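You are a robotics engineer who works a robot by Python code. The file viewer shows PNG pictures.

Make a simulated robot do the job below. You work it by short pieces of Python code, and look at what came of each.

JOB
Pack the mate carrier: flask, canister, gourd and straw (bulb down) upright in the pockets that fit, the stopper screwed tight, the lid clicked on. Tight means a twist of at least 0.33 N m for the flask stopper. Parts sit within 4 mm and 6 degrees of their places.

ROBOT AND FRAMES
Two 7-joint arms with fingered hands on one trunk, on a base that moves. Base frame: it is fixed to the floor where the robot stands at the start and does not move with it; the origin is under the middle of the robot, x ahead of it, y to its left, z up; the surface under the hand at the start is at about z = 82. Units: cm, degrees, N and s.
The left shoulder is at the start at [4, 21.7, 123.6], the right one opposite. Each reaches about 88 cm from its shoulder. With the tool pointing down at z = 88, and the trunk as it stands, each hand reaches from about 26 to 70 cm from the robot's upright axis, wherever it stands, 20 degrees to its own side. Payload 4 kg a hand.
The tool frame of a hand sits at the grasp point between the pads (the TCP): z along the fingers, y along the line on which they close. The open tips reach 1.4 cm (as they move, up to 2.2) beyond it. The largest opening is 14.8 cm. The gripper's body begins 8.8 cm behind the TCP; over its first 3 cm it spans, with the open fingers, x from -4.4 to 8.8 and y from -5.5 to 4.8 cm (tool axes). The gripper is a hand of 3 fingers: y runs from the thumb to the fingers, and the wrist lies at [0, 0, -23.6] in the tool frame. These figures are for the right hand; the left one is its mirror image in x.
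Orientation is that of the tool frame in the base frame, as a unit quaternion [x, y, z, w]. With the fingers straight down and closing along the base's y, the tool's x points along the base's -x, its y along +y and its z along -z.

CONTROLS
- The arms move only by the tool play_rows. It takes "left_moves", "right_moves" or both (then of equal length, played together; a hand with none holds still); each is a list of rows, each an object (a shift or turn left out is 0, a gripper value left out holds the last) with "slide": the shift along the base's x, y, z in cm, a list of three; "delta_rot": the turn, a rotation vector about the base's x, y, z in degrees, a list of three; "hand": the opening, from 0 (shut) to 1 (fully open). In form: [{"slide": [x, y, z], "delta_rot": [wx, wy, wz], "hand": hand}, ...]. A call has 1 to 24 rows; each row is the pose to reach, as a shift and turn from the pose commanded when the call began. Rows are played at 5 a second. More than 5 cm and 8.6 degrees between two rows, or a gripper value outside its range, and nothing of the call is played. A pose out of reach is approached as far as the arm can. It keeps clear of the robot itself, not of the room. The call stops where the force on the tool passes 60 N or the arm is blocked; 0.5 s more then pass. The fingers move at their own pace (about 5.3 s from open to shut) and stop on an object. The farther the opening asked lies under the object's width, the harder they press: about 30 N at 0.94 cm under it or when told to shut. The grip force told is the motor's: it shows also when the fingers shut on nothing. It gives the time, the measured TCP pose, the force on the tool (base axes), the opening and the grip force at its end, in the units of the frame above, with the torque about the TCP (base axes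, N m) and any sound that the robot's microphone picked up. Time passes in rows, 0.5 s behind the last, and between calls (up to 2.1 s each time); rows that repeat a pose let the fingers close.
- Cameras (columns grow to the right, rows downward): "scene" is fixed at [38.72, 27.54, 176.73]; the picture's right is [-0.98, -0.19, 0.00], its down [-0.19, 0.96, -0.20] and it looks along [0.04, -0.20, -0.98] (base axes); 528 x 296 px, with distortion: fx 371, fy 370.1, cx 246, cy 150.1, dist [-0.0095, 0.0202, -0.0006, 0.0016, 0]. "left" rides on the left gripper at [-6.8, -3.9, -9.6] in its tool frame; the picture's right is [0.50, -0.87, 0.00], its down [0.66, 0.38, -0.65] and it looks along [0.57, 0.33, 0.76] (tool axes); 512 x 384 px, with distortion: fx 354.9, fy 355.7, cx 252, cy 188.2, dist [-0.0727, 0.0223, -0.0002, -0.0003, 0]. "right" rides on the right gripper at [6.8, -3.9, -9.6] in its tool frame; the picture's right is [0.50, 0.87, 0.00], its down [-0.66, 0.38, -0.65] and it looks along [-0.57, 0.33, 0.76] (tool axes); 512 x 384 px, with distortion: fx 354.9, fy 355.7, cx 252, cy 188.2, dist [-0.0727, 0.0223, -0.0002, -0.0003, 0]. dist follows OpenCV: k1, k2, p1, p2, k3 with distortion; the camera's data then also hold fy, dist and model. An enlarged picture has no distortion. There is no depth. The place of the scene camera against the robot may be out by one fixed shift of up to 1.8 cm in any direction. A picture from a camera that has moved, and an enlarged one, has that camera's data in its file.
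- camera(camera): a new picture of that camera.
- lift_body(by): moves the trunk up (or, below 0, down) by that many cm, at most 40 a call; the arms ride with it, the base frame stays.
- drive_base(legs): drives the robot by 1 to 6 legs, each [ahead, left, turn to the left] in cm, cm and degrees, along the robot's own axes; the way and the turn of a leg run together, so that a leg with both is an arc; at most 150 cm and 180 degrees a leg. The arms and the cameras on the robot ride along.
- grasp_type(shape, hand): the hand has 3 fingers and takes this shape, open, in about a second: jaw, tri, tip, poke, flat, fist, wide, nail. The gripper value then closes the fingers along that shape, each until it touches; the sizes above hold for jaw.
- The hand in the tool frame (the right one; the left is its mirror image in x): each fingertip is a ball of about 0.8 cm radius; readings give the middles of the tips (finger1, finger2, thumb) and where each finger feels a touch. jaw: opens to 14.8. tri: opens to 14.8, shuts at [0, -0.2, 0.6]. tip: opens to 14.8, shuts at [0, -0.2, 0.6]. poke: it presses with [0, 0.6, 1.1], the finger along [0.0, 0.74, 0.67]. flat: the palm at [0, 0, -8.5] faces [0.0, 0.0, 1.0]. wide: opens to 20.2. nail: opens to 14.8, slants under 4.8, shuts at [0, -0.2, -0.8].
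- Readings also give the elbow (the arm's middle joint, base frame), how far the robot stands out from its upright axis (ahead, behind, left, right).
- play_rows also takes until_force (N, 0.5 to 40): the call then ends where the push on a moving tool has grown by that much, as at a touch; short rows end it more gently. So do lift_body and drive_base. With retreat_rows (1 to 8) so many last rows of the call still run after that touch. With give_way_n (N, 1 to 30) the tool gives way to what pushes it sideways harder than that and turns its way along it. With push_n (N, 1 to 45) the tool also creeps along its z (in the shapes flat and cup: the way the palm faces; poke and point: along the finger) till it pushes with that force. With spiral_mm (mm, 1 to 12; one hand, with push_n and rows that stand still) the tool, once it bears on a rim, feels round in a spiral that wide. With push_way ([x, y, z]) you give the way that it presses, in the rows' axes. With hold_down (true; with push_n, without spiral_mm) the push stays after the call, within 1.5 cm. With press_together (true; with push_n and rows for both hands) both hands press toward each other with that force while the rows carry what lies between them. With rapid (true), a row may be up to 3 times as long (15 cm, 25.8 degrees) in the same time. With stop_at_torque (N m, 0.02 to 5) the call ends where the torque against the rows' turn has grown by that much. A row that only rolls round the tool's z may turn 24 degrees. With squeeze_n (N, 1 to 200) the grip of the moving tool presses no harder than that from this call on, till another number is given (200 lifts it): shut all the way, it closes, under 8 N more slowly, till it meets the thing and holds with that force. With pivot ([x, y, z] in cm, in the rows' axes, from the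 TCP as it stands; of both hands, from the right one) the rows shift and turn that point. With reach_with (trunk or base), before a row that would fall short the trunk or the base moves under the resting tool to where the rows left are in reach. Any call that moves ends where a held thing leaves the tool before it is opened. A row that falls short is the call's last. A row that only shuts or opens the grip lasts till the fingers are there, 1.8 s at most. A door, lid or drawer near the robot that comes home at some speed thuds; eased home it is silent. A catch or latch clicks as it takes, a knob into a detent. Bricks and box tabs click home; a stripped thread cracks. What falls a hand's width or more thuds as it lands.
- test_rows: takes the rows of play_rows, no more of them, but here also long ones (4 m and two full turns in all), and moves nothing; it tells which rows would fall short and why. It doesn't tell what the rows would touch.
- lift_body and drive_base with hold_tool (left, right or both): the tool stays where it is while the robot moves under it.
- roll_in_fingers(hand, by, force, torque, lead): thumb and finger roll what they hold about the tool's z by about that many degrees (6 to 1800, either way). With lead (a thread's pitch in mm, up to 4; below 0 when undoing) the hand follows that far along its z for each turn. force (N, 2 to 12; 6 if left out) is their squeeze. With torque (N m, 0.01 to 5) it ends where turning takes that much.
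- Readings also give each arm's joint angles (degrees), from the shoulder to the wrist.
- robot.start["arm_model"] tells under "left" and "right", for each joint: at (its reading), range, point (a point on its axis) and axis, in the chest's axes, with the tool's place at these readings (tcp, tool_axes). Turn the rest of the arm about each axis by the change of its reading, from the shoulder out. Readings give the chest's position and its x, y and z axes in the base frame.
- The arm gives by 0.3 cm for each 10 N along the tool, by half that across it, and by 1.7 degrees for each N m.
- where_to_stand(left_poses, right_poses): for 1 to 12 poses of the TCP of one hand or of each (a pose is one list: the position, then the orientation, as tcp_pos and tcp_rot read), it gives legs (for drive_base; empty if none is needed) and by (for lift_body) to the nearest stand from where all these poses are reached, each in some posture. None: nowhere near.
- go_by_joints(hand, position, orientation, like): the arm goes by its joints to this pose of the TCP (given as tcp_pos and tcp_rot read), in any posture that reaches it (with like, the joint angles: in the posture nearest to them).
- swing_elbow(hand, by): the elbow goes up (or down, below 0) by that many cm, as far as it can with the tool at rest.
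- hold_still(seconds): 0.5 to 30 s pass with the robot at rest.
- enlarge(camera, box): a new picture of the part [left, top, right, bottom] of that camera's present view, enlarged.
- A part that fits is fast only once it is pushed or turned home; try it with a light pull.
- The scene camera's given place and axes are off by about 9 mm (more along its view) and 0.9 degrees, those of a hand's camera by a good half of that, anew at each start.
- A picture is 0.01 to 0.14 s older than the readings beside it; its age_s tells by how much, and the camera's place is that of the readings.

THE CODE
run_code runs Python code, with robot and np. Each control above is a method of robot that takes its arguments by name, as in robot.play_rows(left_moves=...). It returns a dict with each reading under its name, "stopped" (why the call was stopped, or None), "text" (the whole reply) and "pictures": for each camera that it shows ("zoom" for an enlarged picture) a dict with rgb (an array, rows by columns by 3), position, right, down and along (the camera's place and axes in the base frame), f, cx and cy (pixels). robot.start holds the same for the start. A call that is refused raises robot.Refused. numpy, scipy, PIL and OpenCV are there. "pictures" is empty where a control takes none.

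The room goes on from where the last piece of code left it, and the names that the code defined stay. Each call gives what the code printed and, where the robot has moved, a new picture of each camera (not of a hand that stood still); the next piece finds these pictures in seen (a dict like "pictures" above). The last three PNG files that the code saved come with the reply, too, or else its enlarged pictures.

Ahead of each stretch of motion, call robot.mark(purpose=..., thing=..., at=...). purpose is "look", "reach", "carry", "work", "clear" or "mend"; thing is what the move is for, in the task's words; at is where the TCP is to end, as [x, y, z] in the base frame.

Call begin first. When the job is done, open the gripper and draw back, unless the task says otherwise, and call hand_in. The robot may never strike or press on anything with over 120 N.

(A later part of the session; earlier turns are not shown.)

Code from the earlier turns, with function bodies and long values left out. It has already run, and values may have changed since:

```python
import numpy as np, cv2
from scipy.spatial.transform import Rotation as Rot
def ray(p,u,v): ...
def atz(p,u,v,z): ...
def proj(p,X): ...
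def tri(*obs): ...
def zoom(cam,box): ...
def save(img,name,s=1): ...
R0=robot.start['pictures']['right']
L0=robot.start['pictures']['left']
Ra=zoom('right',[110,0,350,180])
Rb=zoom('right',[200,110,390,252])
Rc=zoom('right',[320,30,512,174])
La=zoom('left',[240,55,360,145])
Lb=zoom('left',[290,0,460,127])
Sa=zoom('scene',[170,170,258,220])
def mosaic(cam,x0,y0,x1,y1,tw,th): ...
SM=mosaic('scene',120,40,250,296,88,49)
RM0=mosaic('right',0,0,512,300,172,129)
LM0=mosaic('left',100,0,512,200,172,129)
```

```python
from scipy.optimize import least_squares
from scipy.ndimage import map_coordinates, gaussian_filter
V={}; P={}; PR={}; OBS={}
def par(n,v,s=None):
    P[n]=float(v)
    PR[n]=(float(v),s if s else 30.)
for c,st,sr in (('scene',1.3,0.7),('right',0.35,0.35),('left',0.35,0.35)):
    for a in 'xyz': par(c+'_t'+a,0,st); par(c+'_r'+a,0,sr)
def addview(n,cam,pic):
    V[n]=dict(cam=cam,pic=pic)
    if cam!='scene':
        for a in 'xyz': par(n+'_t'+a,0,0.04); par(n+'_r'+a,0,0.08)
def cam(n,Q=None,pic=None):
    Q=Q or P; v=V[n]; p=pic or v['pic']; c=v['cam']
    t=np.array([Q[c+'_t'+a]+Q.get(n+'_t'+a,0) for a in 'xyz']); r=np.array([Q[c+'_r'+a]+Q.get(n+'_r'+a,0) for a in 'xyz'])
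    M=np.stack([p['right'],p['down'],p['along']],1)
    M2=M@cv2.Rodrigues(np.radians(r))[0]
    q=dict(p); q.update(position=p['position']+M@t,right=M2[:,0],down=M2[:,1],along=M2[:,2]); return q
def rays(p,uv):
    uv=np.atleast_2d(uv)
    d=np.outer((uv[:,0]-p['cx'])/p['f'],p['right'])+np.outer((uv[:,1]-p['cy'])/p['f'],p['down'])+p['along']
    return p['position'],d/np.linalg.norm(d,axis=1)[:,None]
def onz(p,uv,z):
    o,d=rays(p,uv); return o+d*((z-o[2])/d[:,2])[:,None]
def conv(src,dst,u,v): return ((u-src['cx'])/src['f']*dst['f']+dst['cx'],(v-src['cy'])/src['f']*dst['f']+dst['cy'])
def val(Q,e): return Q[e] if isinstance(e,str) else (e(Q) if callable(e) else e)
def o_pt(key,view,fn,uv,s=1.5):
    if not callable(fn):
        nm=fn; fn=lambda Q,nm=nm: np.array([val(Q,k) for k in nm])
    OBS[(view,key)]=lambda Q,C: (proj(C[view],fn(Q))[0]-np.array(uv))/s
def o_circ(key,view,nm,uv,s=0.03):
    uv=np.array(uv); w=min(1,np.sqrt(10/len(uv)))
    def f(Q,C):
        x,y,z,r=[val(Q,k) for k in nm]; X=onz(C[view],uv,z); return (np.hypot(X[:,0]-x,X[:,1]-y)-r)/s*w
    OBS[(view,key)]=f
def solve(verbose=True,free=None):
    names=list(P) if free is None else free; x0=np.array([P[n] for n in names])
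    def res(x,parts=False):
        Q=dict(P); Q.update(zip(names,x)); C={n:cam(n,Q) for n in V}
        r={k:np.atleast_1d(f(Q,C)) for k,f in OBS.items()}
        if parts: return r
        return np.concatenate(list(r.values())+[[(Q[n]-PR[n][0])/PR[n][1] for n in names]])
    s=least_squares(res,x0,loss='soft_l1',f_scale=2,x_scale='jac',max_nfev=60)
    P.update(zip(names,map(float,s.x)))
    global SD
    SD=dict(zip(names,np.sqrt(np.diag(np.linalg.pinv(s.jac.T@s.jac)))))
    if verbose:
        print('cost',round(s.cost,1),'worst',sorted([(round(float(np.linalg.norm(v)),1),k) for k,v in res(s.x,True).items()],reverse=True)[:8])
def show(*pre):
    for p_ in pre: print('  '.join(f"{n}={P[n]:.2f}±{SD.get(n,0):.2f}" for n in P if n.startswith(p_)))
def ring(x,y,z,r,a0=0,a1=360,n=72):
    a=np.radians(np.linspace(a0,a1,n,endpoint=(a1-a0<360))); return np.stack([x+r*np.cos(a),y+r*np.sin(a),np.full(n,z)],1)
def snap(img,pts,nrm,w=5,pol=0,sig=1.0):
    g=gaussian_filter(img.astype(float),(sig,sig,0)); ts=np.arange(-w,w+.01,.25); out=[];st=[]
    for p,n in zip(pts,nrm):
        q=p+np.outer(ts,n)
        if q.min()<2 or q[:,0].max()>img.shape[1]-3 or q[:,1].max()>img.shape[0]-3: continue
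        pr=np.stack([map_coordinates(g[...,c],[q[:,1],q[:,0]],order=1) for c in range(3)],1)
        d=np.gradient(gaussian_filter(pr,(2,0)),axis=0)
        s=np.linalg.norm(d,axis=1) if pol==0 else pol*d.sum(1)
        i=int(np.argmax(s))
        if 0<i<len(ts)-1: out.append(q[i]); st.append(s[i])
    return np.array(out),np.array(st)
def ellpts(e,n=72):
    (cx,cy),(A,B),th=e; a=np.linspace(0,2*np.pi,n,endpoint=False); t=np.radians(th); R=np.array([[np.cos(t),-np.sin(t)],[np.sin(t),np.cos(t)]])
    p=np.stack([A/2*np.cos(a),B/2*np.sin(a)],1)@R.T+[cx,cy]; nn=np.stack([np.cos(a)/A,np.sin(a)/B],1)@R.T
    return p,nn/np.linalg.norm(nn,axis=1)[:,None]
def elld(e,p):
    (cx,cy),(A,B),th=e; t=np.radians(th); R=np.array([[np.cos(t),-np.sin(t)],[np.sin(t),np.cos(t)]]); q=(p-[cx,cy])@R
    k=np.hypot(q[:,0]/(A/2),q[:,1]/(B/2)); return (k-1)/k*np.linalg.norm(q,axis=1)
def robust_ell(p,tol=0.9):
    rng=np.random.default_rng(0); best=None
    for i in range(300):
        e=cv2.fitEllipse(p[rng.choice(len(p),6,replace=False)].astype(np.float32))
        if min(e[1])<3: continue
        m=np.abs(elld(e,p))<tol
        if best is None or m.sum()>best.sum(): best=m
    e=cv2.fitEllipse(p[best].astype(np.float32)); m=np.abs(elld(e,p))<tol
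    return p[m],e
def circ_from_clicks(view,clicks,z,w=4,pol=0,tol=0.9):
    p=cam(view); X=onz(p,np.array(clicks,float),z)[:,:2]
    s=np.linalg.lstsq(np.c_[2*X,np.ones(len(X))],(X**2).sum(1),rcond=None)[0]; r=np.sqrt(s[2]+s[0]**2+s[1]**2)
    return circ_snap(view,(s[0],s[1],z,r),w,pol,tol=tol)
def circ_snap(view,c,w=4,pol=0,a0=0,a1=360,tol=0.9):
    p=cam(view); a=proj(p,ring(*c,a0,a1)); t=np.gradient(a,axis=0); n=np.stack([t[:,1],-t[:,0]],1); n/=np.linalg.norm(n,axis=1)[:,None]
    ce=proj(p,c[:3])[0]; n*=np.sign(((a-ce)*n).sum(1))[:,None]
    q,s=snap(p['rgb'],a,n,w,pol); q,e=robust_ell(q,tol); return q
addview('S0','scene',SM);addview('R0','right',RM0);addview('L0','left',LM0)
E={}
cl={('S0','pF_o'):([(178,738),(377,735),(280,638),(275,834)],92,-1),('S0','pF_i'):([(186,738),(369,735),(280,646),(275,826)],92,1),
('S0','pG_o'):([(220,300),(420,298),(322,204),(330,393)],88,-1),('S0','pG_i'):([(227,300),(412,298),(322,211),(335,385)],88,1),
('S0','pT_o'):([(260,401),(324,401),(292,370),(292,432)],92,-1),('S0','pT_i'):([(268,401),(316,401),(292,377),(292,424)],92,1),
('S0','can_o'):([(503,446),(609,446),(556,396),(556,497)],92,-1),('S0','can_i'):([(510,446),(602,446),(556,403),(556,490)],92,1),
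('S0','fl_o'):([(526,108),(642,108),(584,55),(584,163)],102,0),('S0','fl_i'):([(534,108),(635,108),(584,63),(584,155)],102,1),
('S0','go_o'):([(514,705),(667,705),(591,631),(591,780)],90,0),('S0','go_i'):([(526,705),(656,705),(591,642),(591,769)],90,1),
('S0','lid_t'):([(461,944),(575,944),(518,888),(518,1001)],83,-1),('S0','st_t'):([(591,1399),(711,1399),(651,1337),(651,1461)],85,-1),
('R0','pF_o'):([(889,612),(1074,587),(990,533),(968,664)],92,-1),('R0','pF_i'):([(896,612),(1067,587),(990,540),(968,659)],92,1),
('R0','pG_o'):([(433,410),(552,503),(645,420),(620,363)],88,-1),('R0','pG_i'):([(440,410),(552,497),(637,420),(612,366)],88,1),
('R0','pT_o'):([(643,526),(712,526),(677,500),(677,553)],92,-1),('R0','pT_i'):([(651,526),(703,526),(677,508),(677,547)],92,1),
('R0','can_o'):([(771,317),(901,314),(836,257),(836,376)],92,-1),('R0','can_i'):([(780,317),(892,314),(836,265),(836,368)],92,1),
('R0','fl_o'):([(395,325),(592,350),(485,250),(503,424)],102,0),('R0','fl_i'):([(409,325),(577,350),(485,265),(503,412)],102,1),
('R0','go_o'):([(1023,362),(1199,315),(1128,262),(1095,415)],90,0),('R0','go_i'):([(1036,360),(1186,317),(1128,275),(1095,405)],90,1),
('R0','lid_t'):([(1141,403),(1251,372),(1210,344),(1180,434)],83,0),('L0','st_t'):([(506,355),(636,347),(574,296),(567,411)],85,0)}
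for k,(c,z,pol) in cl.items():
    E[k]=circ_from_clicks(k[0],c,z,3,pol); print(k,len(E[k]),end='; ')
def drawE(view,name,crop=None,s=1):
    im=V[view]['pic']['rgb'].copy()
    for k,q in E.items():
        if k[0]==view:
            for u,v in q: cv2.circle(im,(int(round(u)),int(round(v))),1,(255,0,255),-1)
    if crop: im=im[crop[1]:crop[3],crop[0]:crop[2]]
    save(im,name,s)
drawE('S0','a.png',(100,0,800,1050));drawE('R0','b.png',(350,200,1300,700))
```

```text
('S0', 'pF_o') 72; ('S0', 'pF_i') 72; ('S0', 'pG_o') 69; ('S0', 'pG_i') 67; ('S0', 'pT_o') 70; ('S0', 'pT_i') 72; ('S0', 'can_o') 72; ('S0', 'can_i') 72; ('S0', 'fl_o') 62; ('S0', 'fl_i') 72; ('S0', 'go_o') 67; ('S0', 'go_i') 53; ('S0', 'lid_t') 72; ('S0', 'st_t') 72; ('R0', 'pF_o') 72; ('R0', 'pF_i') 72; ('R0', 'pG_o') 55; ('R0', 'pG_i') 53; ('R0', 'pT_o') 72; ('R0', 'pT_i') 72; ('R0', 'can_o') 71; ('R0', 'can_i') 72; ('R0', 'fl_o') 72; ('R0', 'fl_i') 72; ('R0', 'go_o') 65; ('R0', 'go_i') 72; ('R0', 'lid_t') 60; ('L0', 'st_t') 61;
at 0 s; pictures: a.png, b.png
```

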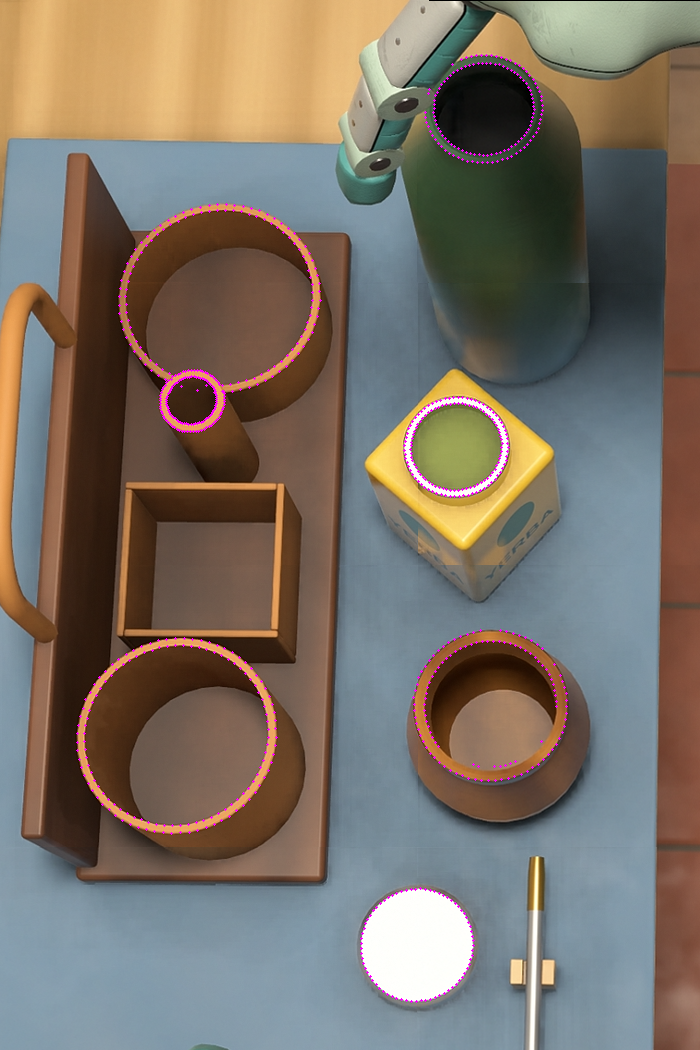

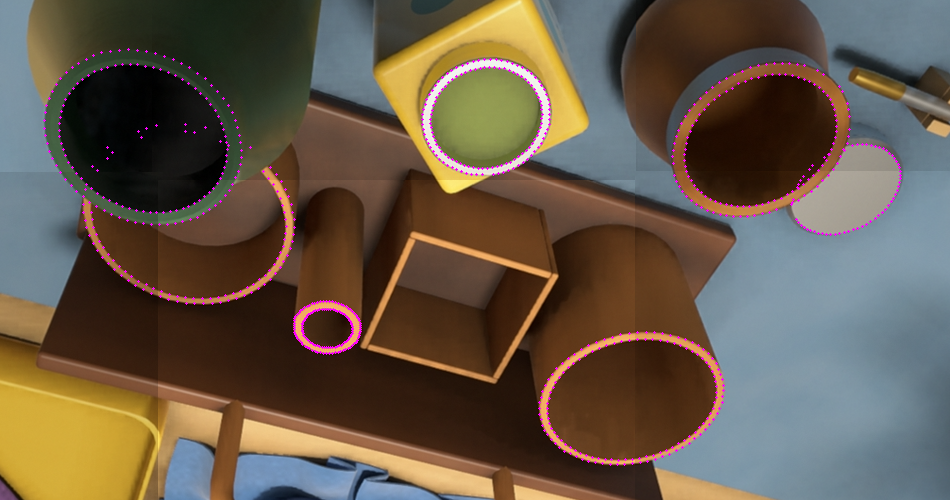

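```python
init=dict(pF=(59,16,92,4.1,3.8),pG=(63,-3,87,4.4,4.1),pT=(62,2.5,92,1.35,1.05),can=(51,2.5,92,2.2,1.9),fl=(51.5,-8,102,2.3,2.0),go=(47,12.5,90,3.1,2.7))
for n,(x,y,z,ro,ri) in init.items():
    for k,v in zip(('x','y','z','ro','ri'),(x,y,z,ro,ri)): par(n+'_'+k,v)
for n,v in dict(lid_x=48,lid_y=22,lid_z=83.5,lid_rt=2.4,st_x=41,st_y=38,st_z=85,st_rt=2.4).items(): par(n,v)
def addE(k,s=0.03):
    n,t=k[1].split('_'); o_circ(k[1],k[0],(n+'_x',n+'_y',n+'_z',n+'_r'+t),E[k],s)
for k in E: addE(k)
par('mat_z',82,0.5)
for n,v in dict(pS_x=61,pS_y=8.5,pS_z=88.5,pS_h=3.4,pS_a=11,can_zs=91,can_h=2.8,can_a=-30,pl_z=82.8).items(): par(n,v)
def sq(n,sx,sy,z,h=None):
    def f(Q):
        a=np.radians(Q[n+'_a']); hh=val(Q,h) if h else Q[n+'_h']
        return np.array([Q[n+'_x']+hh*(sx*np.cos(a)-sy*np.sin(a)),Q[n+'_y']+hh*(sx*np.sin(a)+sy*np.cos(a)),val(Q,z)])
    return f
cRb=lambda u,v: conv(Rb,RM0,u/2-.25,v/2-.25); cRa=lambda u,v: conv(Ra,RM0,u/2-.25,v/2-.25); cRc=lambda u,v: conv(Rc,RM0,u/2-.25,v/2-.25)
cLb=lambda u,v: conv(Lb,LM0,u/2-.25,v/2-.25); cSa=lambda u,v: conv(Sa,SM,u/2-.25,v/2-.25); cLa=lambda u,v: conv(La,LM0,u/2-.25,v/2-.25)
for (sx,sy),s,r in [((-1,-1),(384,484),(323,196)),((-1,1),(379,637),(603,277)),((1,1),(219,637),(484,485)),((1,-1),(226,483),(226,416))]:
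    o_pt(f'pS{sx}{sy}','S0',sq('pS',sx,sy,'pS_z'),s); o_pt(f'pS{sx}{sy}','R0',sq('pS',sx,sy,'pS_z'),cRb(*r))
for (sx,sy),s,r in [((-1,-1),(401,515),(321,76)),((-1,1),(395,662),(577,155))]:
    o_pt(f'pSb{sx}{sy}','S0',sq('pS',sx,sy,'pl_z'),s); o_pt(f'pSb{sx}{sy}','R0',sq('pS',sx,sy,'pl_z'),cRb(*r))
for (sx,sy),s,r in [((1,-1),(555,368),(585,385)),((-1,-1),(655,453),(808,263)),((-1,1),(566,548),(907,468)),((1,1),(465,463),(700,570))]:
    o_pt(f'can{sx}{sy}','S0',sq('can',sx,sy,'can_zs'),s,2.5); o_pt(f'can{sx}{sy}','R0',sq('can',sx,sy,'can_zs'),cRa(*r),2.5)
o_pt('canb1','S0',sq('can',-1,1,'mat_z'),(580,602),3); o_pt('canb2','R0',sq('can',-1,-1,'mat_z'),cRa(775,135),3)
def freept(n,obs,z=None,s=1.5):
    if n+'_x' not in P:
        X=tri(*[(cam(v),*uv) for v,uv in obs.items()])[0] if len(obs)>1 else onz(cam(list(obs)[0]),list(obs.values())[0],P[z])[0]
        par(n+'_x',X[0]);par(n+'_y',X[1])
        if (z or n+'_z') not in P: par(z or n+'_z',X[2])
    for v,uv in obs.items(): o_pt(n,v,(n+'_x',n+'_y',z or n+'_z'),uv,s)
freept('r1f',{'S0':cSa(631.5,376.5),'R0':cRc(650,432)},'rest_z',1)
freept('r1n',{'S0':cSa(694,377.5),'R0':cRc(690,384)},'rest_z',1)
freept('r2f',{'S0':(611,1186),'R0':cRc(939,543),'L0':cLb(367,320)},'rest_z',1)
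freept('r2n',{'S0':(643,1187),'R0':cRc(983,499),'L0':cLb(405,379)},'rest_z',1)
freept('m1',{'S0':(108,139),'R0':(316,482)},'mat_z')
freept('m2',{'S0':(746,1521),'L0':(520,447)},'mat_z')
freept('stip',{'S0':cSa(671,149),'R0':cRc(495,337)},'straw_z')
freept('sneck',{'S0':(628,1212),'L0':cLb(333,388)},'straw_z')
freept('bkL',{'S0':(131,835),'R0':(1012,712)},'back_z',2.5)
freept('bkR',{'S0':(178,154),'R0':(389,560)},'back_z',2.5)
def tipw(r,h,i): return np.array(r[h+'_tcp_pos'])+Rot.from_quat(r[h+'_tcp_rot']).apply(r[h+'_fingertips'][i])
o_pt('tipR','S0',tuple(tipw(robot.start,'right',1)),(467,178),5)
o_pt('tipL','S0',tuple(tipw(robot.start,'left',2)),(312,1073),5)
solve(); show('scene_','right_','left_','pF','pG','pT','pS','can','fl_','go_','lid','st_','mat','pl_','r1','r2','rest','stip','sneck','straw','bk','back')
print(proj(cam('R0'),[tipw(robot.start,'right',i) for i in range(3)]))
```

```text
cost 78.3 worst [(4.3, ('R0', 'pG_o')), (4.1, ('R0', 'lid_t')), (3.7, ('S0', 'go_i')), (3.7, ('R0', 'pG_i')), (2.6, ('S0', 'pG_o')), (2.4, ('S0', 'lid_t')), (2.4, ('L0', 'st_t')), (2.2, ('S0', 'pG_i'))]
scene_tx=0.14±0.28  scene_rx=0.99±0.18  scene_ty=-0.95±0.26  scene_ry=0.94±0.20  scene_tz=-0.20±0.44  scene_rz=0.53±0.24
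right_tx=-0.58±0.22  right_rx=-0.02±0.15  right_ty=-0.22±0.25  right_ry=-0.10±0.20  right_tz=0.69±0.24  right_rz=0.03±0.20
left_tx=0.33±0.24  left_rx=-0.08±0.30  left_ty=0.67±0.31  left_ry=0.09±0.30  left_tz=0.28±0.22  left_rz=0.13±0.32
pF_x=58.80±0.16  pF_y=13.93±0.14  pF_z=92.20±0.40  pF_ro=3.85±0.03  pF_ri=3.54±0.03
pG_x=62.17±0.20  pG_y=-5.37±0.22  pG_z=88.43±0.42  pG_ro=4.26±0.03  pG_ri=3.97±0.03
pT_x=61.14±0.18  pT_y=0.68±0.19  pT_z=92.76±0.40  pT_ro=1.30±0.01  pT_ri=0.99±0.01
pS_x=60.10±0.17  pS_y=6.22±0.17  pS_z=89.42±0.42  pS_h=3.24±0.03  pS_a=10.50±0.35
can_x=50.30±0.14  can_y=0.85±0.18  can_z=93.50±0.39  can_ro=2.04±0.02  can_ri=1.79±0.01  can_zs=92.07±0.41  can_h=2.69±0.03  can_a=-30.52±0.54
fl_x=50.49±0.15  fl_y=-8.79±0.23  fl_z=103.39±0.34  fl_ro=2.10±0.02  fl_ri=1.79±0.02
go_x=47.12±0.13  go_y=10.41±0.14  go_z=91.50±0.40  go_ro=3.02±0.02  go_ri=2.58±0.02
lid_x=48.79±0.15  lid_y=19.65±0.14  lid_z=84.81±0.44  lid_rt=2.30±0.02
st_x=39.95±0.18  st_y=36.10±0.20  st_z=86.42±0.43  st_rt=2.31±0.02
mat_z=83.11±0.46
pl_z=84.62±0.45
r1f_x=44.45±0.15  r1f_y=20.06±0.14  r1n_x=43.18±0.15  r1n_y=19.86±0.14
r2f_x=43.02±0.16  r2f_y=28.50±0.16  r2n_x=41.77±0.16  r2n_y=28.29±0.16
rest_z=85.67±0.44
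stip_x=44.57±0.15  stip_y=15.25±0.15
sneck_x=42.18±0.17  sneck_y=29.36±0.17
straw_z=85.58±0.45
bkL_x=63.04±0.20  bkL_y=18.88±0.16  bkR_x=67.93±0.25  bkR_y=-8.61±0.26
back_z=93.15±0.42
[[1531.77  166.91]
 [ 764.07  866.13]
 [  57.89  179.05]]
at 0 s; pictures: none, as the robot has not moved
```

```python
def tipzooms(h):
    return [zoom(h,[0,0,128,96]),zoom(h,[384,0,512,96]),zoom(h,[192,255,320,351])]
TR=tipzooms('right');TL=tipzooms('left')
save(np.vstack([np.hstack([t['rgb'] for t in TR]),np.hstack([t['rgb'] for t in TL])]),'a.png')
Z1=zoom('right',[370,95,456,160]);Z2=zoom('right',[244,66,330,131])
save(np.hstack([Z1['rgb'],Z2['rgb']]),'b.png',1.5)
```

```text
at 0 s; pictures: a.png, b.png
```

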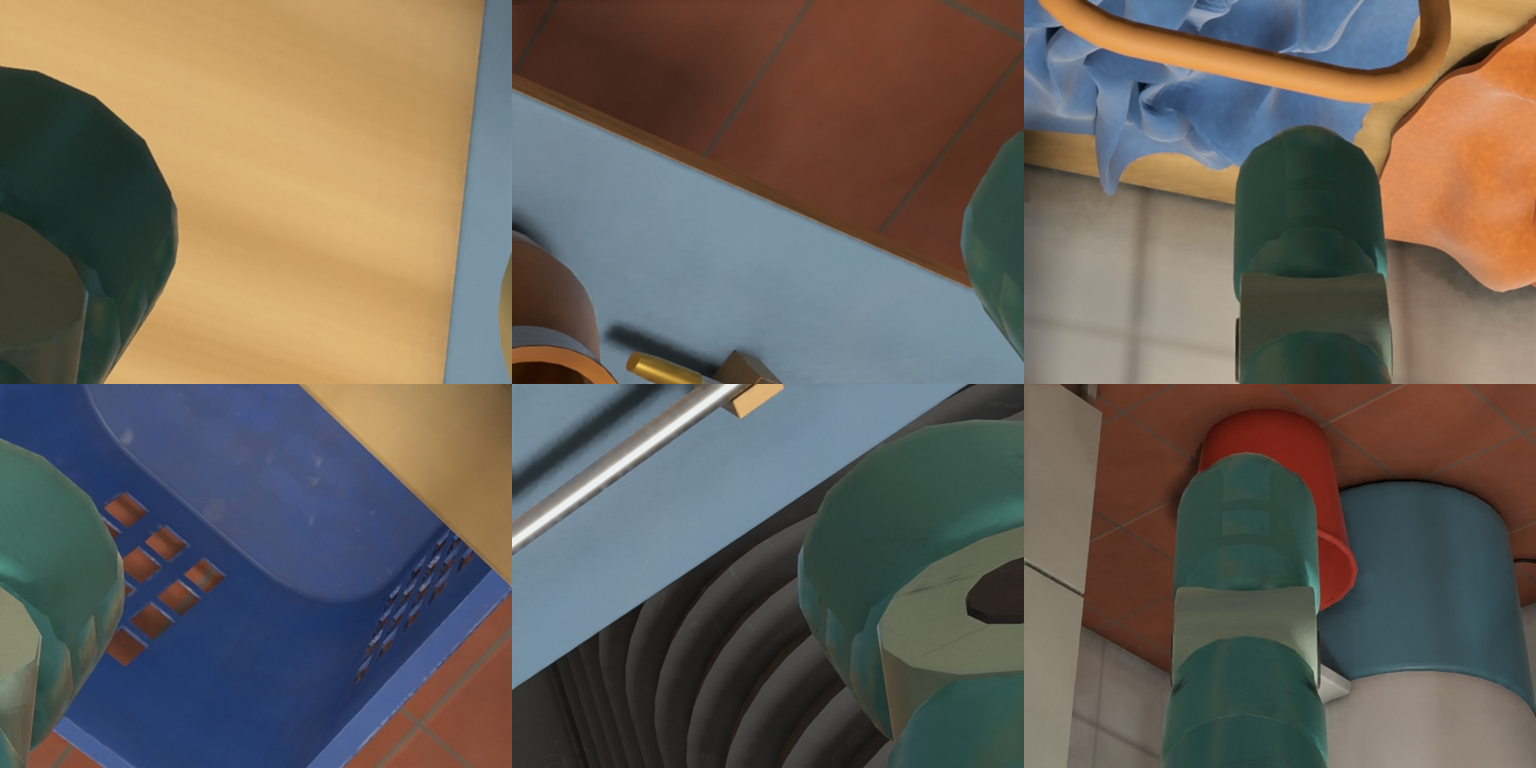

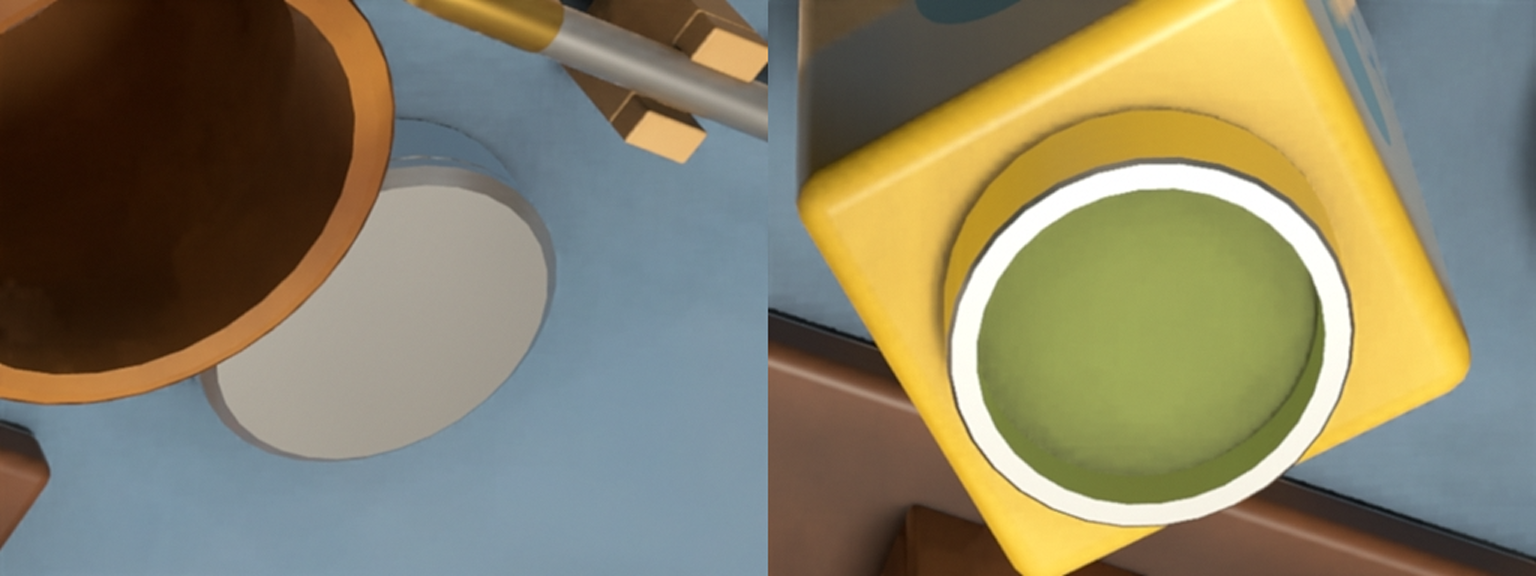

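```python
def o_ball(key,view,X,uv,rho,s=0.08):
    def f(Q,C):
        o,d=rays(C[view],uv); return (np.linalg.norm(np.cross(X-o,d[0]))-Q[rho])/s
    OBS[(view,key)]=f
par('rhoA',0.95,0.15);par('rhoB',0.9,0.15);par('rhoC',0.8,0.2)
st=robot.start
for h,v,M,T,lst in (('right','R0',RM0,TR,[(0,2,(178,228),'rhoA'),(1,0,(449,238),'rhoA'),(2,1,(211,200),'rhoB'),(2,1,(357,195),'rhoB'),(2,1,(286,125),'rhoC')]),
                    ('left','L0',LM0,TL,[(0,0,(124,191),'rhoA'),(1,2,(286,206),'rhoA'),(2,1,(154,136),'rhoB'),(2,1,(293,136),'rhoB'),(2,1,(226,69),'rhoC')])):
    for j,(ti,fi,uv,rho) in enumerate(lst): o_ball(f'tip{j}',v,tipw(st,h,fi),conv(T[ti],M,*uv),rho)
del OBS[('R0','pG_o')],OBS[('R0','pG_i')]
for k in (('R0','pG_o'),('R0','pG_i')):
    q=E[k]; E[k]=q[(q[:,1]>425)|(q[:,0]>622)]; addE(k)
solve(); show('scene_','right_','left_','rho','pF','pG','pT','pS','can','fl_','go_','lid','st_','mat','pl_','rest','straw','back')
# handle in the plane of the back wall
a=np.array([P['bkL_x'],P['bkL_y'],0]);b=np.array([P['bkR_x'],P['bkR_y'],0]);n=np.cross(a-b,[0,0,1]);n/=np.linalg.norm(n)
for uv in [(584,608),(572,700),(620,762),(700,780),(820,800),(860,760),(853,675)]:
    o,d=rays(cam('R0'),uv);d=d[0];print(uv,o+d*((a-o)@n)/(d@n))
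def silh(view,uv,xy):
    o,d=rays(cam(view),uv);d=d[0]; t=((np.array(xy)-o[:2])@d[:2])/(d[:2]@d[:2]); X=o+t*d; return round(float(np.linalg.norm(X[:2]-xy)),2),round(float(X[2]),2)
print('flask',[silh('R0',uv,(P['fl_x'],P['fl_y'])) for uv in [(490,40),(440,108),(390,184),(678,150),(668,230),(659,310)]])
print('flask',[silh('S0',uv,(P['fl_x'],P['fl_y'])) for uv in [(510,210),(530,300),(684,200),(689,300)]])
print('gourd',[silh('S0',uv,(P['go_x'],P['go_y'])) for uv in [(508,745),(689,720)]],[silh('R0',uv,(P['go_x'],P['go_y'])) for uv in [(974,300),(1170,225)]])
```

```text
cost 64.0 worst [(4.0, ('R0', 'lid_t')), (3.8, ('S0', 'go_i')), (2.5, ('R0', 'pG_o')), (2.4, ('L0', 'st_t')), (2.3, ('S0', 'lid_t')), (2.3, ('R0', 'pF_o')), (1.9, ('S0', 'pG_o')), (1.9, ('R0', 'pF_i'))]
scene_tx=0.39±0.28  scene_rx=0.81±0.18  scene_ty=-1.23±0.26  scene_ry=0.67±0.19  scene_tz=0.30±0.26  scene_rz=0.49±0.19
right_tx=-0.64±0.08  right_rx=-0.15±0.15  right_ty=-0.33±0.14  right_ry=-0.06±0.17  right_tz=0.97±0.16  right_rz=0.06±0.17
left_tx=0.49±0.10  left_rx=-0.10±0.27  left_ty=0.39±0.17  left_ry=-0.13±0.28  left_tz=0.37±0.16  left_rz=0.19±0.26
rhoA=0.82±0.08  rhoB=0.91±0.04  rhoC=0.80±0.13
pF_x=58.90±0.08  pF_y=13.91±0.09  pF_z=92.11±0.20  pF_ro=3.84±0.02  pF_ri=3.53±0.01
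pG_x=62.29±0.11  pG_y=-5.30±0.12  pG_z=88.32±0.21  pG_ro=4.23±0.02  pG_ri=3.94±0.02
pT_x=61.24±0.09  pT_y=0.70±0.10  pT_z=92.62±0.19  pT_ro=1.30±0.01  pT_ri=0.98±0.01
pS_x=60.21±0.09  pS_y=6.24±0.10  pS_z=89.30±0.21  pS_h=3.23±0.02  pS_a=10.50±0.32
can_x=50.42±0.08  can_y=0.87±0.08  can_z=93.36±0.19  can_ro=2.04±0.01  can_ri=1.78±0.01  can_zs=91.94±0.21  can_h=2.68±0.02  can_a=-30.57±0.52
fl_x=50.59±0.09  fl_y=-8.76±0.09  fl_z=103.20±0.17  fl_ro=2.09±0.01  fl_ri=1.79±0.01
go_x=47.26±0.08  go_y=10.39±0.07  go_z=91.40±0.19  go_ro=3.01±0.01  go_ri=2.57±0.01
lid_x=48.93±0.09  lid_y=19.62±0.09  lid_z=84.74±0.22  lid_rt=2.29±0.01
st_x=40.10±0.12  st_y=36.00±0.12  st_z=86.28±0.22  st_rt=2.31±0.01
mat_z=82.95±0.25
pl_z=84.52±0.23
rest_z=85.60±0.22
straw_z=85.50±0.23
back_z=93.04±0.24
(584, 608) [66.62 -0.78 93.02]
(572, 700) [66.6  -0.66 97.91]
(620, 762) [ 66.24   1.37 100.23]
(700, 780) [ 65.71   4.37 100.27]
(820, 800) [ 64.87   9.09 100.02]
(860, 760) [64.53 10.97 97.67]
(853, 675) [64.51 11.11 93.06]
flask [(3.41, 88.26), (3.45, 95.11), (3.38, 100.25), (3.41, 89.71), (3.41, 95.99), (3.43, 100.65)]
flask [(3.4, 96.2), (3.46, 86.92), (3.43, 94.96), (3.42, 84.42)]
gourd [(3.57, 92.18), (3.78, 86.06)] [(3.67, 84.74), (3.74, 87.76)]
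at 0 s; pictures: none, as the robot has not moved
```

```python
last=robot.start
def Rd(psi): return Rot.from_euler('z',psi,degrees=True)*Rot.from_quat([0,1,0,0])
def pose(h,r=None):
    r=r or last; return np.array(r[h+'_tcp_pos'],float),Rot.from_quat(r[h+'_tcp_rot'])
def yaw(h,r=None): return (pose(h,r)[1]*Rot.from_quat([0,1,0,0]).inv()).as_euler('zyx',degrees=True)
def ease(t): t=np.clip(t,0,1); return t*t*(3-2*t)
def path(h,wps,R1=None,n=12,op=None,rspan=(0,1),ospan=(0,0),blend=4,rotvec=None,start=None):
    p0,R0_=start or pose(h); W=[p0]+[np.array(w,float) for w in wps]; pts=[W[0]]
    for i in range(1,len(W)-1):
        a=W[i-1]-W[i];b=W[i+1]-W[i];la=np.linalg.norm(a);lb=np.linalg.norm(b)
        A=W[i]+a/la*min(blend,la*(1 if i==1 else .5));B=W[i]+b/lb*min(blend,lb*(1 if i==len(W)-2 else .5))
        pts+=[(1-t)**2*A+2*t*(1-t)*W[i]+t*t*B for t in np.linspace(0,1,12)]
    pts=np.array(pts+[W[-1]]); s=np.r_[0,np.cumsum(np.linalg.norm(np.diff(pts,axis=0),axis=1)+1e-9)]
    rv=np.array(rotvec,float) if rotvec is not None else ((R1*R0_.inv()).as_rotvec(degrees=True) if R1 is not None else np.zeros(3))
    o0=last[h+'_opening']; rows=[]
    for i in range(1,n+1):
        t=i/n; e=ease(t); p=np.array([np.interp(e*s[-1],s,pts[:,k]) for k in range(3)])
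        tt=np.clip((t-rspan[0])/(rspan[1]-rspan[0]),0,1); er=.5*tt+.5*ease(tt)
        row=dict(slide=[float(v) for v in p-p0],delta_rot=[float(v) for v in rv*er])
        if op is not None and t>=ospan[0]: row['hand']=float(op/14.8)
        rows.append(row)
    return rows
def rep(r,hs):
    print('t',r['t'],'stopped:',r['stopped'])
    for h in hs:
        print(h,'pos',r[h+'_tcp_pos'],'ypr',yaw(h,r),'F',r[h+'_ft_force'],'T',r[h+'_wrist_torque'],'open',r[h+'_opening'],'grip',r[h+'_grip_force'])
        print('   tips',r[h+'_fingertips'],'q',r[h+'_joint angles'],'elbow',r[h+'_elbow'])
    ex={k:v for k,v in r.items() if k not in robot.start}
    if ex: print('   extra',ex)
def play(L=None,R=None,**kw):
    global last
    a={}
    if L is not None: a['left_moves']=L
    if R is not None: a['right_moves']=R
    r=robot.play_rows(**a,**kw); last={**last,**r}; rep(r,[h for h,m in(('left',L),('right',R)) if m is not None]); return r
def test(L=None,R=None):
    a={}
    if L is not None: a['left_moves']=L
    if R is not None: a['right_moves']=R
    print(robot.test_rows(**a)['text'])
def mark(p,t,at): robot.mark(purpose=p,thing=t,at=[round(float(v),1) for v in at])
def grab(n,h,box=(0,0,512,384)):
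    M=mosaic(h,*box,172,129); addview(n,h,M); V[n]['read']=last; return M
g=np.array([P['go_x'],P['go_y']])
rows=path('right',[[*g,110],[*g,100]],Rd(42),n=12,op=8.2,blend=8)
test(R=rows)
p0,R0_=pose('right')
test(R=[dict(slide=list(np.array(p)-p0),delta_rot=[0,0,a]) for p,a in [((47.3,10.4,92),42),((47.3,10.4,106),42),((62.3,-5.3,106),42),((62.3,-5.3,93),42),((50.4,.9,94),-13),((60.2,6.2,96),28)]])
mark('reach','gourd',[*g,92.2])
r=play(R=rows); print(r['text'])
save(grab('R1','right'),'a.png')
```

```text
every row is in reach
right fingertips at the last pose, as now bent (base frame): [[39.1, 8.5, 99.6], [49.6, 18.0, 99.6], [52.6, 4.1, 99.5]]
every row is in reach
right fingertips at the last pose, as now bent (base frame): [[51.8, 6.4, 95.6], [64.4, 13.0, 95.6], [63.8, -1.2, 95.5]]
t 3.6 stopped: None
right pos [47.1, 10.25, 100.13] ypr [41.84  0.21 -0.08] F [-0.3, -0.6, -0.2] T [-0.03, 0.02, 0.04] open 8.17 grip 0.0
   tips [[4.15, 2.45, 0.57], [-4.2, 2.54, 0.63], [0.05, -4.89, 0.61]] q [93.3, -2.4, -93.8, 81.0, -119.1, 104.8, 98.3] elbow [40.02, -17.28, 125.47]
   extra {"right joints allow a turn about the tool's z of": [100.0, -270.0]}
t: 3.6
left_tcp_pos: [51.56, 34.53, 108.52]
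left_tcp_rot: [0.0, 1.0, -0.001, 0.0]
left_ft_force: [-0.2, -0.6, 0.0]
left_wrist_torque: [0.02, -0.03, -0.01]
left_opening: 14.8
left_grip_force: 0.1
left_shape: jaw
left_fingertips: [[-7.12, 4.13, 0.66], [7.16, 4.15, 0.59], [0.01, -8.22, 0.55]]
left_joint angles: [112.1, 52.3, -107.8, 91.7, -111.7, 108.8, -87.7]
left_elbow: [27.16, 48.74, 132.09]
right_tcp_pos: [47.1, 10.25, 100.13]
right_tcp_rot: [-0.357, 0.934, 0.0, -0.002]
right_ft_force: [-0.3, -0.6, -0.2]
right_wrist_torque: [-0.03, 0.02, 0.04]
right_opening: 8.17
right_grip_force: 0.0
right_shape: jaw
right_fingertips: [[4.15, 2.45, 0.57], [-4.2, 2.54, 0.63], [0.05, -4.89, 0.61]]
right_joint angles: [93.3, -2.4, -93.8, 81.0, -119.1, 104.8, 98.3]
right_elbow: [40.02, -17.28, 125.47]
right joints allow a turn about the tool's z of: [100.0, -270.0]
trunk travel left (down, up): [-40.7, 9.9]
robot x, y, heading: [0.0, 0.63, -0.1]
stands out: [61.1, 27.6, 56.5, 27.6]
chest position: [0.71, 0.21, 123.56]
chest axes: [[1.0, 0.0, -0.0048], [0.0, 1.0, -0.002], [0.0048, 0.002, 1.0]]
at 4 s; pictures: scene, right, a.png
```

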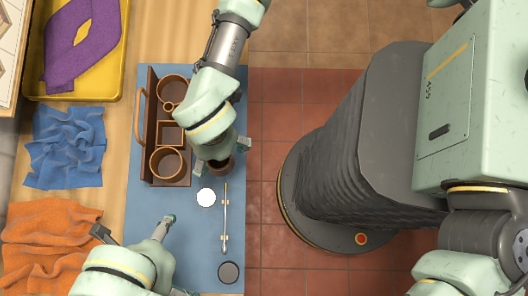

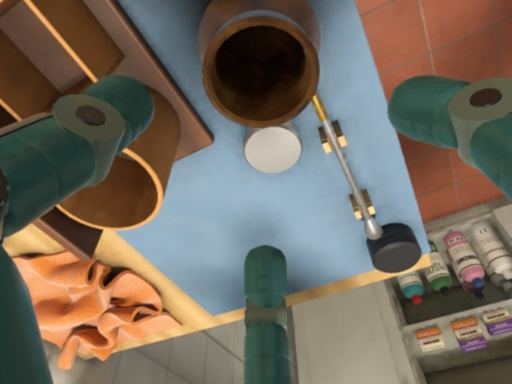

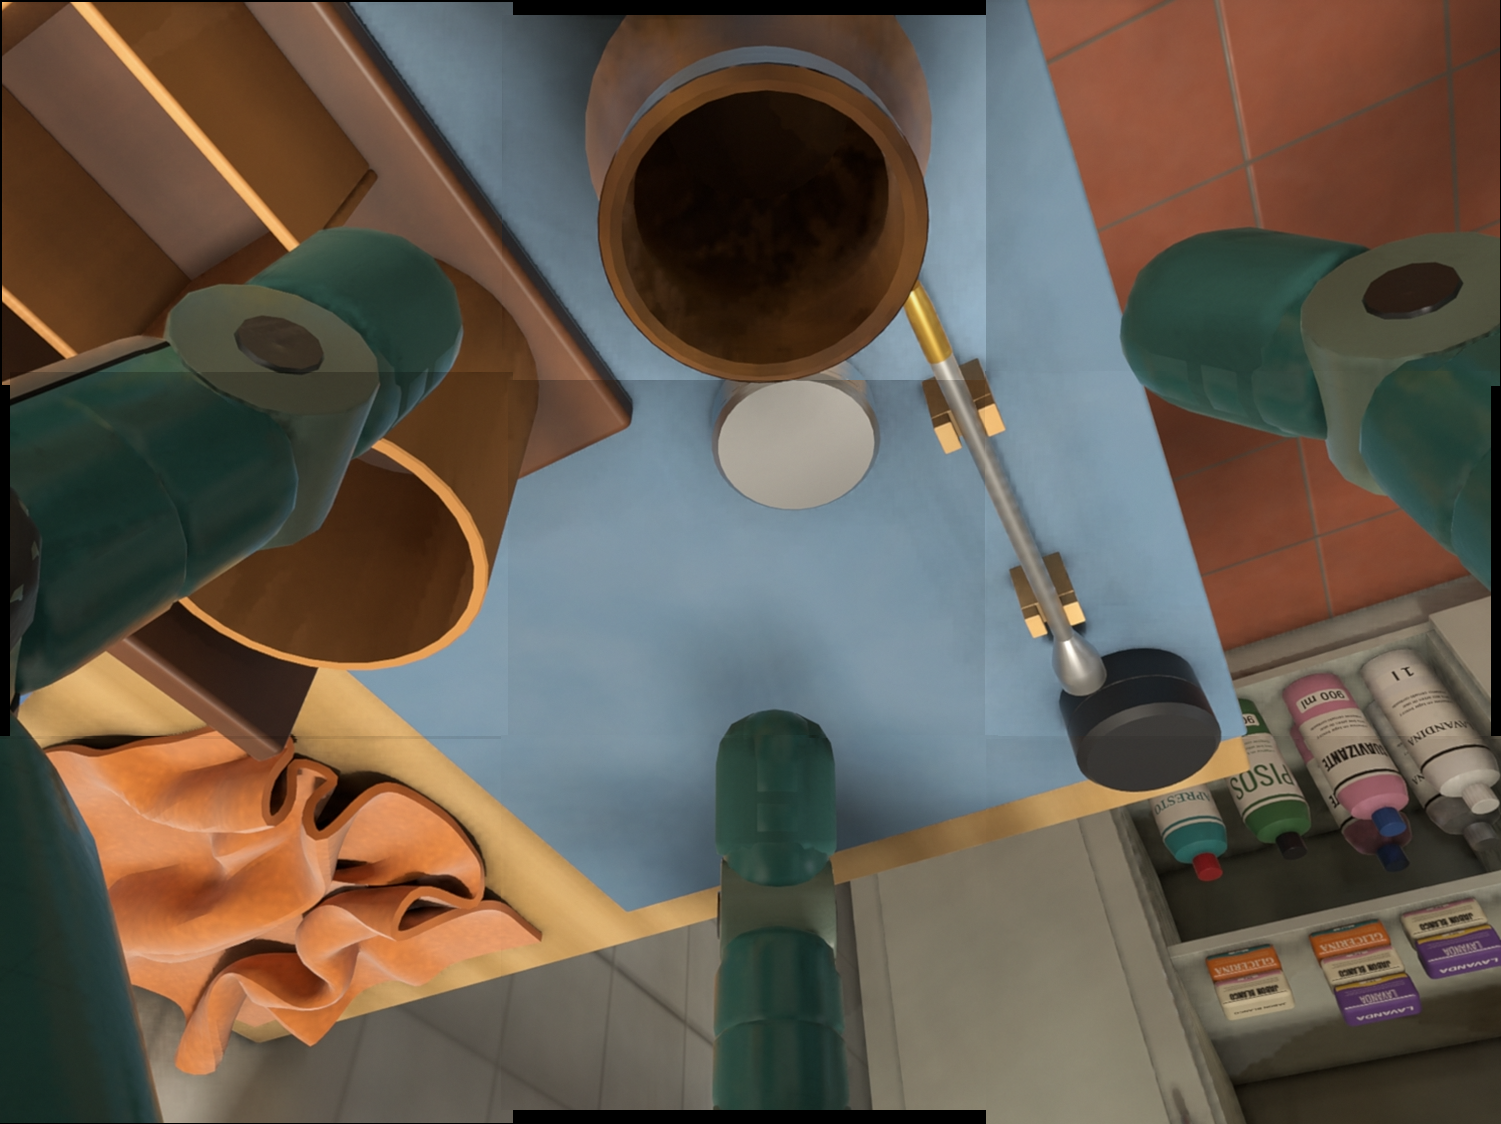

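```python
def circ_of(name):
    n,t=name.split('_'); return (P[n+'_x'],P[n+'_y'],P[n+'_z'],P[n+'_r'+t])
def overlay(view,names,extra=[],fn='a.png',crop=None,s=1):
    c=cam(view); im=c['rgb'].copy()
    L=[ring(*circ_of(n)) for n in names]+list(extra)
    for X in L:
        X=np.atleast_2d(X)
        if ((X-c['position'])@c['along']).min()<1: continue
        for u,v in proj(c,X):
            if abs(u)<1e4 and abs(v)<1e4: cv2.circle(im,(int(round(u)),int(round(v))),1 if len(X)>8 else 3,(255,0,255),-1)
    if crop: im=im[crop[1]:crop[3],crop[0]:crop[2]]
    save(im,fn,s)
for k,(c,pol) in {'go_o':([(599,225),(927,222),(763,63),(770,379)],0),'lid_t':([(718,447),(874,440),(796,380),(795,509)],0),
    'pF_o':([(386,438),(488,575),(350,670),(180,606)],-1),'pF_i':([(372,446),(474,575),(350,662),(188,600)],1),'st_t':([(1082,755),(1213,745),(1142,717),(1145,791)],0)}.items():
    E[('R1',k)]=circ_from_clicks('R1',c,circ_of(k)[2],3,pol); addE(('R1',k)); print(k,len(E[('R1',k)]))
freept('r1f',{'R1':(947,437)},'rest_z');freept('r1n',{'R1':(991,420)},'rest_z');freept('r2f',{'R1':(1036,626)},'rest_z');freept('r2n',{'R1':(1073,613)},'rest_z')
freept('m2',{'R1':(1247,735)},'mat_z');freept('m3',{'R1':(627,911),'R0':(1285,741)},'mat_z');freept('sneck',{'R1':(1065,640)},'straw_z',2)
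freept('cloth',{'R1':(541,939),'R0':(1231,791)},s=2)
o_pt('pSb-11','R1',sq('pS',-1,1,'pl_z'),(378,177),3)
solve(); show('scene_','right_','left_','rho','pF','pG','pT','pS','can','fl_','go_','lid','st_','mat','pl_','rest','straw','back')
r=robot.camera(camera='right'); print(r['text'], r['pictures']['right']['position'], V['R1']['pic']['position'])
p_,R_=pose('right'); print(p_+R_.apply([6.8,-3.9,-9.6])); print(R_.inv().apply(V['R1']['pic']['position']-p_)); p_,R_=pose('right',robot.start); print(R_.inv().apply(R0['position']-p_))
p_,R_=pose('left',robot.start); print(R_.inv().apply(L0['position']-p_))
overlay('R1',['go_o','go_i','lid_t','pF_o','pF_i','st_t'])
```

```text
go_o 68
lid_t 72
pF_o 46
pF_i 48
st_t 59
cost 81.6 worst [(4.2, ('R0', 'lid_t')), (3.8, ('S0', 'go_i')), (2.6, ('R0', 'pG_o')), (2.5, ('R0', 'pF_o')), (2.5, ('L0', 'st_t')), (2.4, ('R1', 'pF_o')), (2.4, ('R1', 'pF_i')), (2.0, ('S0', 'lid_t'))]
scene_tx=0.59±0.23  scene_rx=0.82±0.14  scene_ty=-1.26±0.20  scene_ry=0.53±0.16  scene_tz=0.36±0.20  scene_rz=0.46±0.16
right_tx=-0.66±0.06  right_rx=-0.38±0.10  right_ty=-0.39±0.12  right_ry=0.03±0.13  right_tz=0.96±0.13  right_rz=-0.07±0.15
left_tx=0.49±0.10  left_rx=-0.07±0.26  left_ty=0.38±0.17  left_ry=-0.10±0.24  left_tz=0.38±0.15  left_rz=0.40±0.23
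rhoA=0.82±0.08  rhoB=0.91±0.04  rhoC=0.80±0.13
pF_x=58.87±0.06  pF_y=13.90±0.09  pF_z=92.26±0.18  pF_ro=3.84±0.01  pF_ri=3.53±0.01
pG_x=62.28±0.10  pG_y=-5.25±0.10  pG_z=88.50±0.19  pG_ro=4.22±0.01  pG_ri=3.93±0.01
pT_x=61.22±0.08  pT_y=0.73±0.09  pT_z=92.78±0.18  pT_ro=1.29±0.01  pT_ri=0.98±0.01
pS_x=60.20±0.08  pS_y=6.26±0.09  pS_z=89.46±0.19  pS_h=3.22±0.02  pS_a=10.58±0.30
can_x=50.43±0.07  can_y=0.88±0.07  can_z=93.47±0.17  can_ro=2.03±0.01  can_ri=1.78±0.01  can_zs=92.06±0.19  can_h=2.67±0.02  can_a=-30.47±0.51
fl_x=50.59±0.08  fl_y=-8.74±0.07  fl_z=103.28±0.17  fl_ro=2.09±0.01  fl_ri=1.78±0.01
go_x=47.27±0.06  go_y=10.38±0.07  go_z=91.51±0.17  go_ro=3.00±0.01  go_ri=2.56±0.01
lid_x=48.94±0.06  lid_y=19.60±0.08  lid_z=84.88±0.19  lid_rt=2.29±0.01
st_x=40.10±0.09  st_y=35.95±0.10  st_z=86.27±0.19  st_rt=2.30±0.01
mat_z=83.23±0.21
pl_z=84.70±0.20
rest_z=85.73±0.19
straw_z=85.73±0.20
back_z=93.21±0.22
taken [ 44.69   2.95 109.93] [ 44.69   2.95 109.93]
[ 44.67   2.82 109.75]
[ 6.7  -3.82 -9.78]
[ 6.81 -3.85 -9.71]
[-6.97 -3.78 -9.67]
at 4 s; pictures: a.png
```

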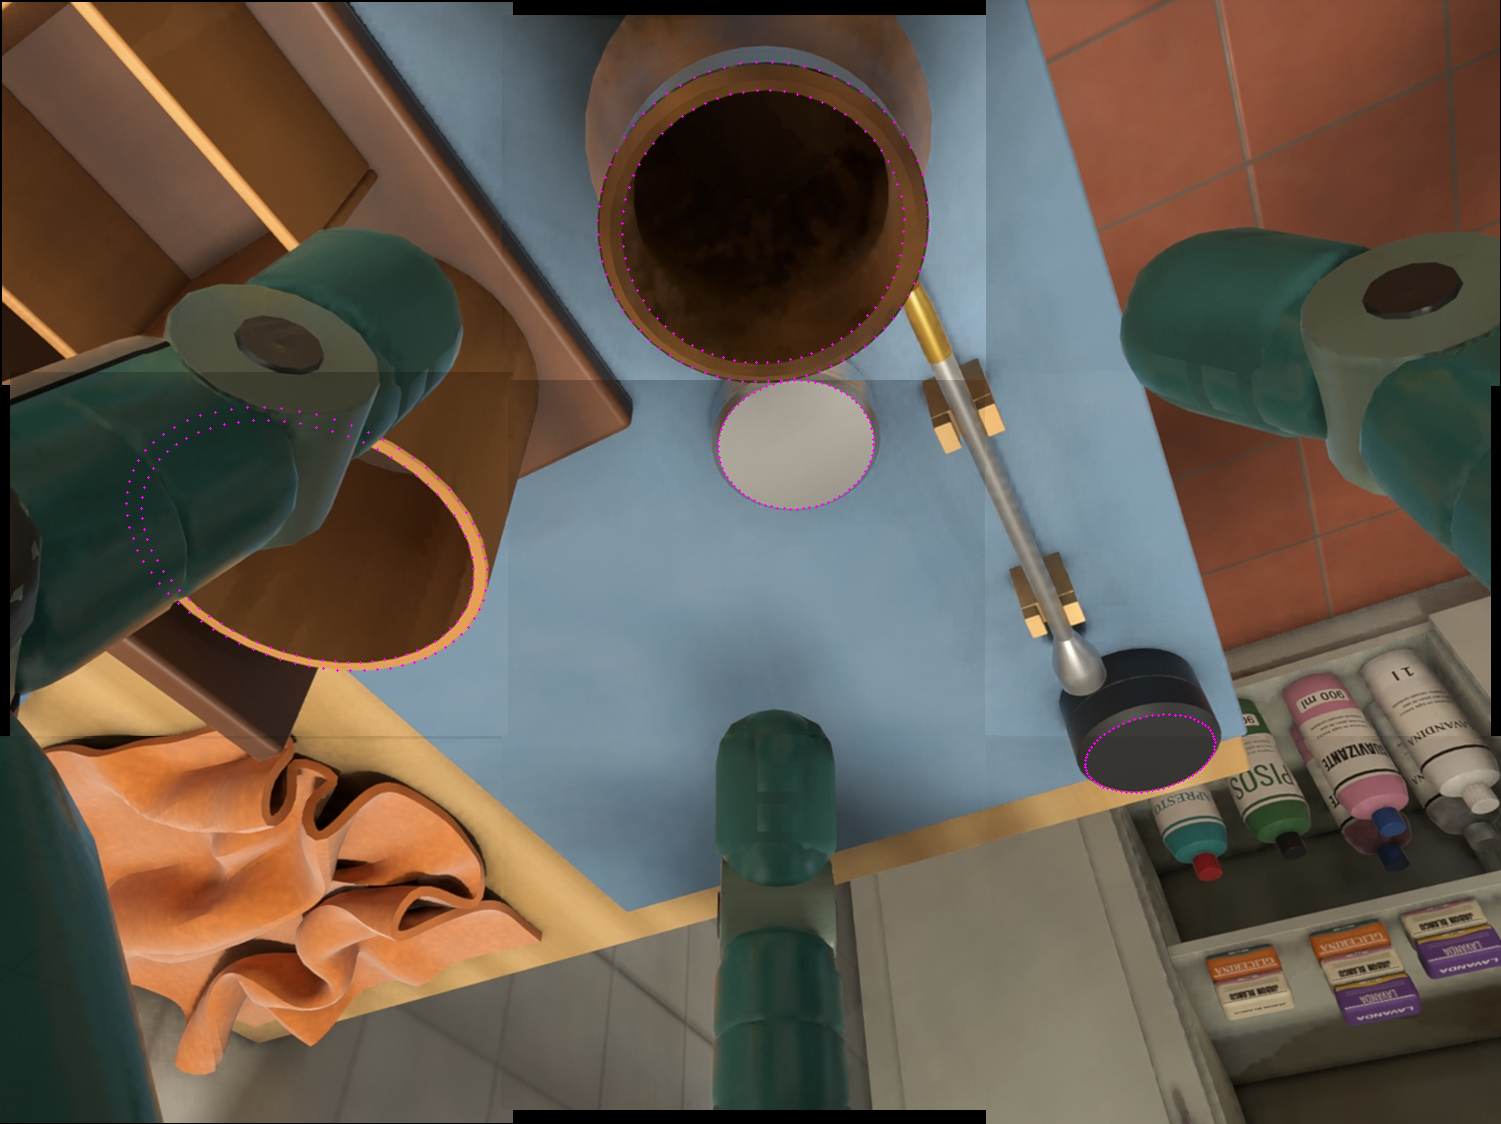

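```python
def hold(rows,k,op=None):
    r=dict(rows[-1]) if rows else dict(slide=[0,0,0])
    if op is not None: r['hand']=float(op/14.8)
    return list(rows)+[dict(r) for _ in range(k)]
g=np.array([P['go_x'],P['go_y']])
rows=path('right',[[g[0]-0.08,g[1]-0.07,91.25]],None,n=7)
rows=hold(rows,2,op=0)
r=play(R=rows,squeeze_n=18)
save(grab('R2','right'),'a.png',0.7)
```

```text
t 7.4 stopped: None
right pos [47.24, 10.18, 91.36] ypr [41.84  0.21 -0.08] F [0.0, -0.9, -0.3] T [0.0, -0.01, 0.01] open 5.33 grip 18.2
   tips [[2.96, 1.75, 0.41], [-3.15, 1.8, 0.56], [0.01, -3.3, 0.49]] q [84.4, -3.1, -98.0, 78.5, -123.9, 97.8, 100.6] elbow [40.1, -16.53, 119.98]
   extra {'left_mean force': [-0.25, -0.14, -0.04], 'right_mean force': [0.34, 0.2, 0.27], 'right_touch': [[2.48, 1.41, 0.53], [-2.56, 1.62, 0.49], [-0.1, -2.81, 0.51]], "right joints allow a turn about the tool's z of": [90.0, -270.0]}
at 7 s; pictures: scene, right, a.png
```

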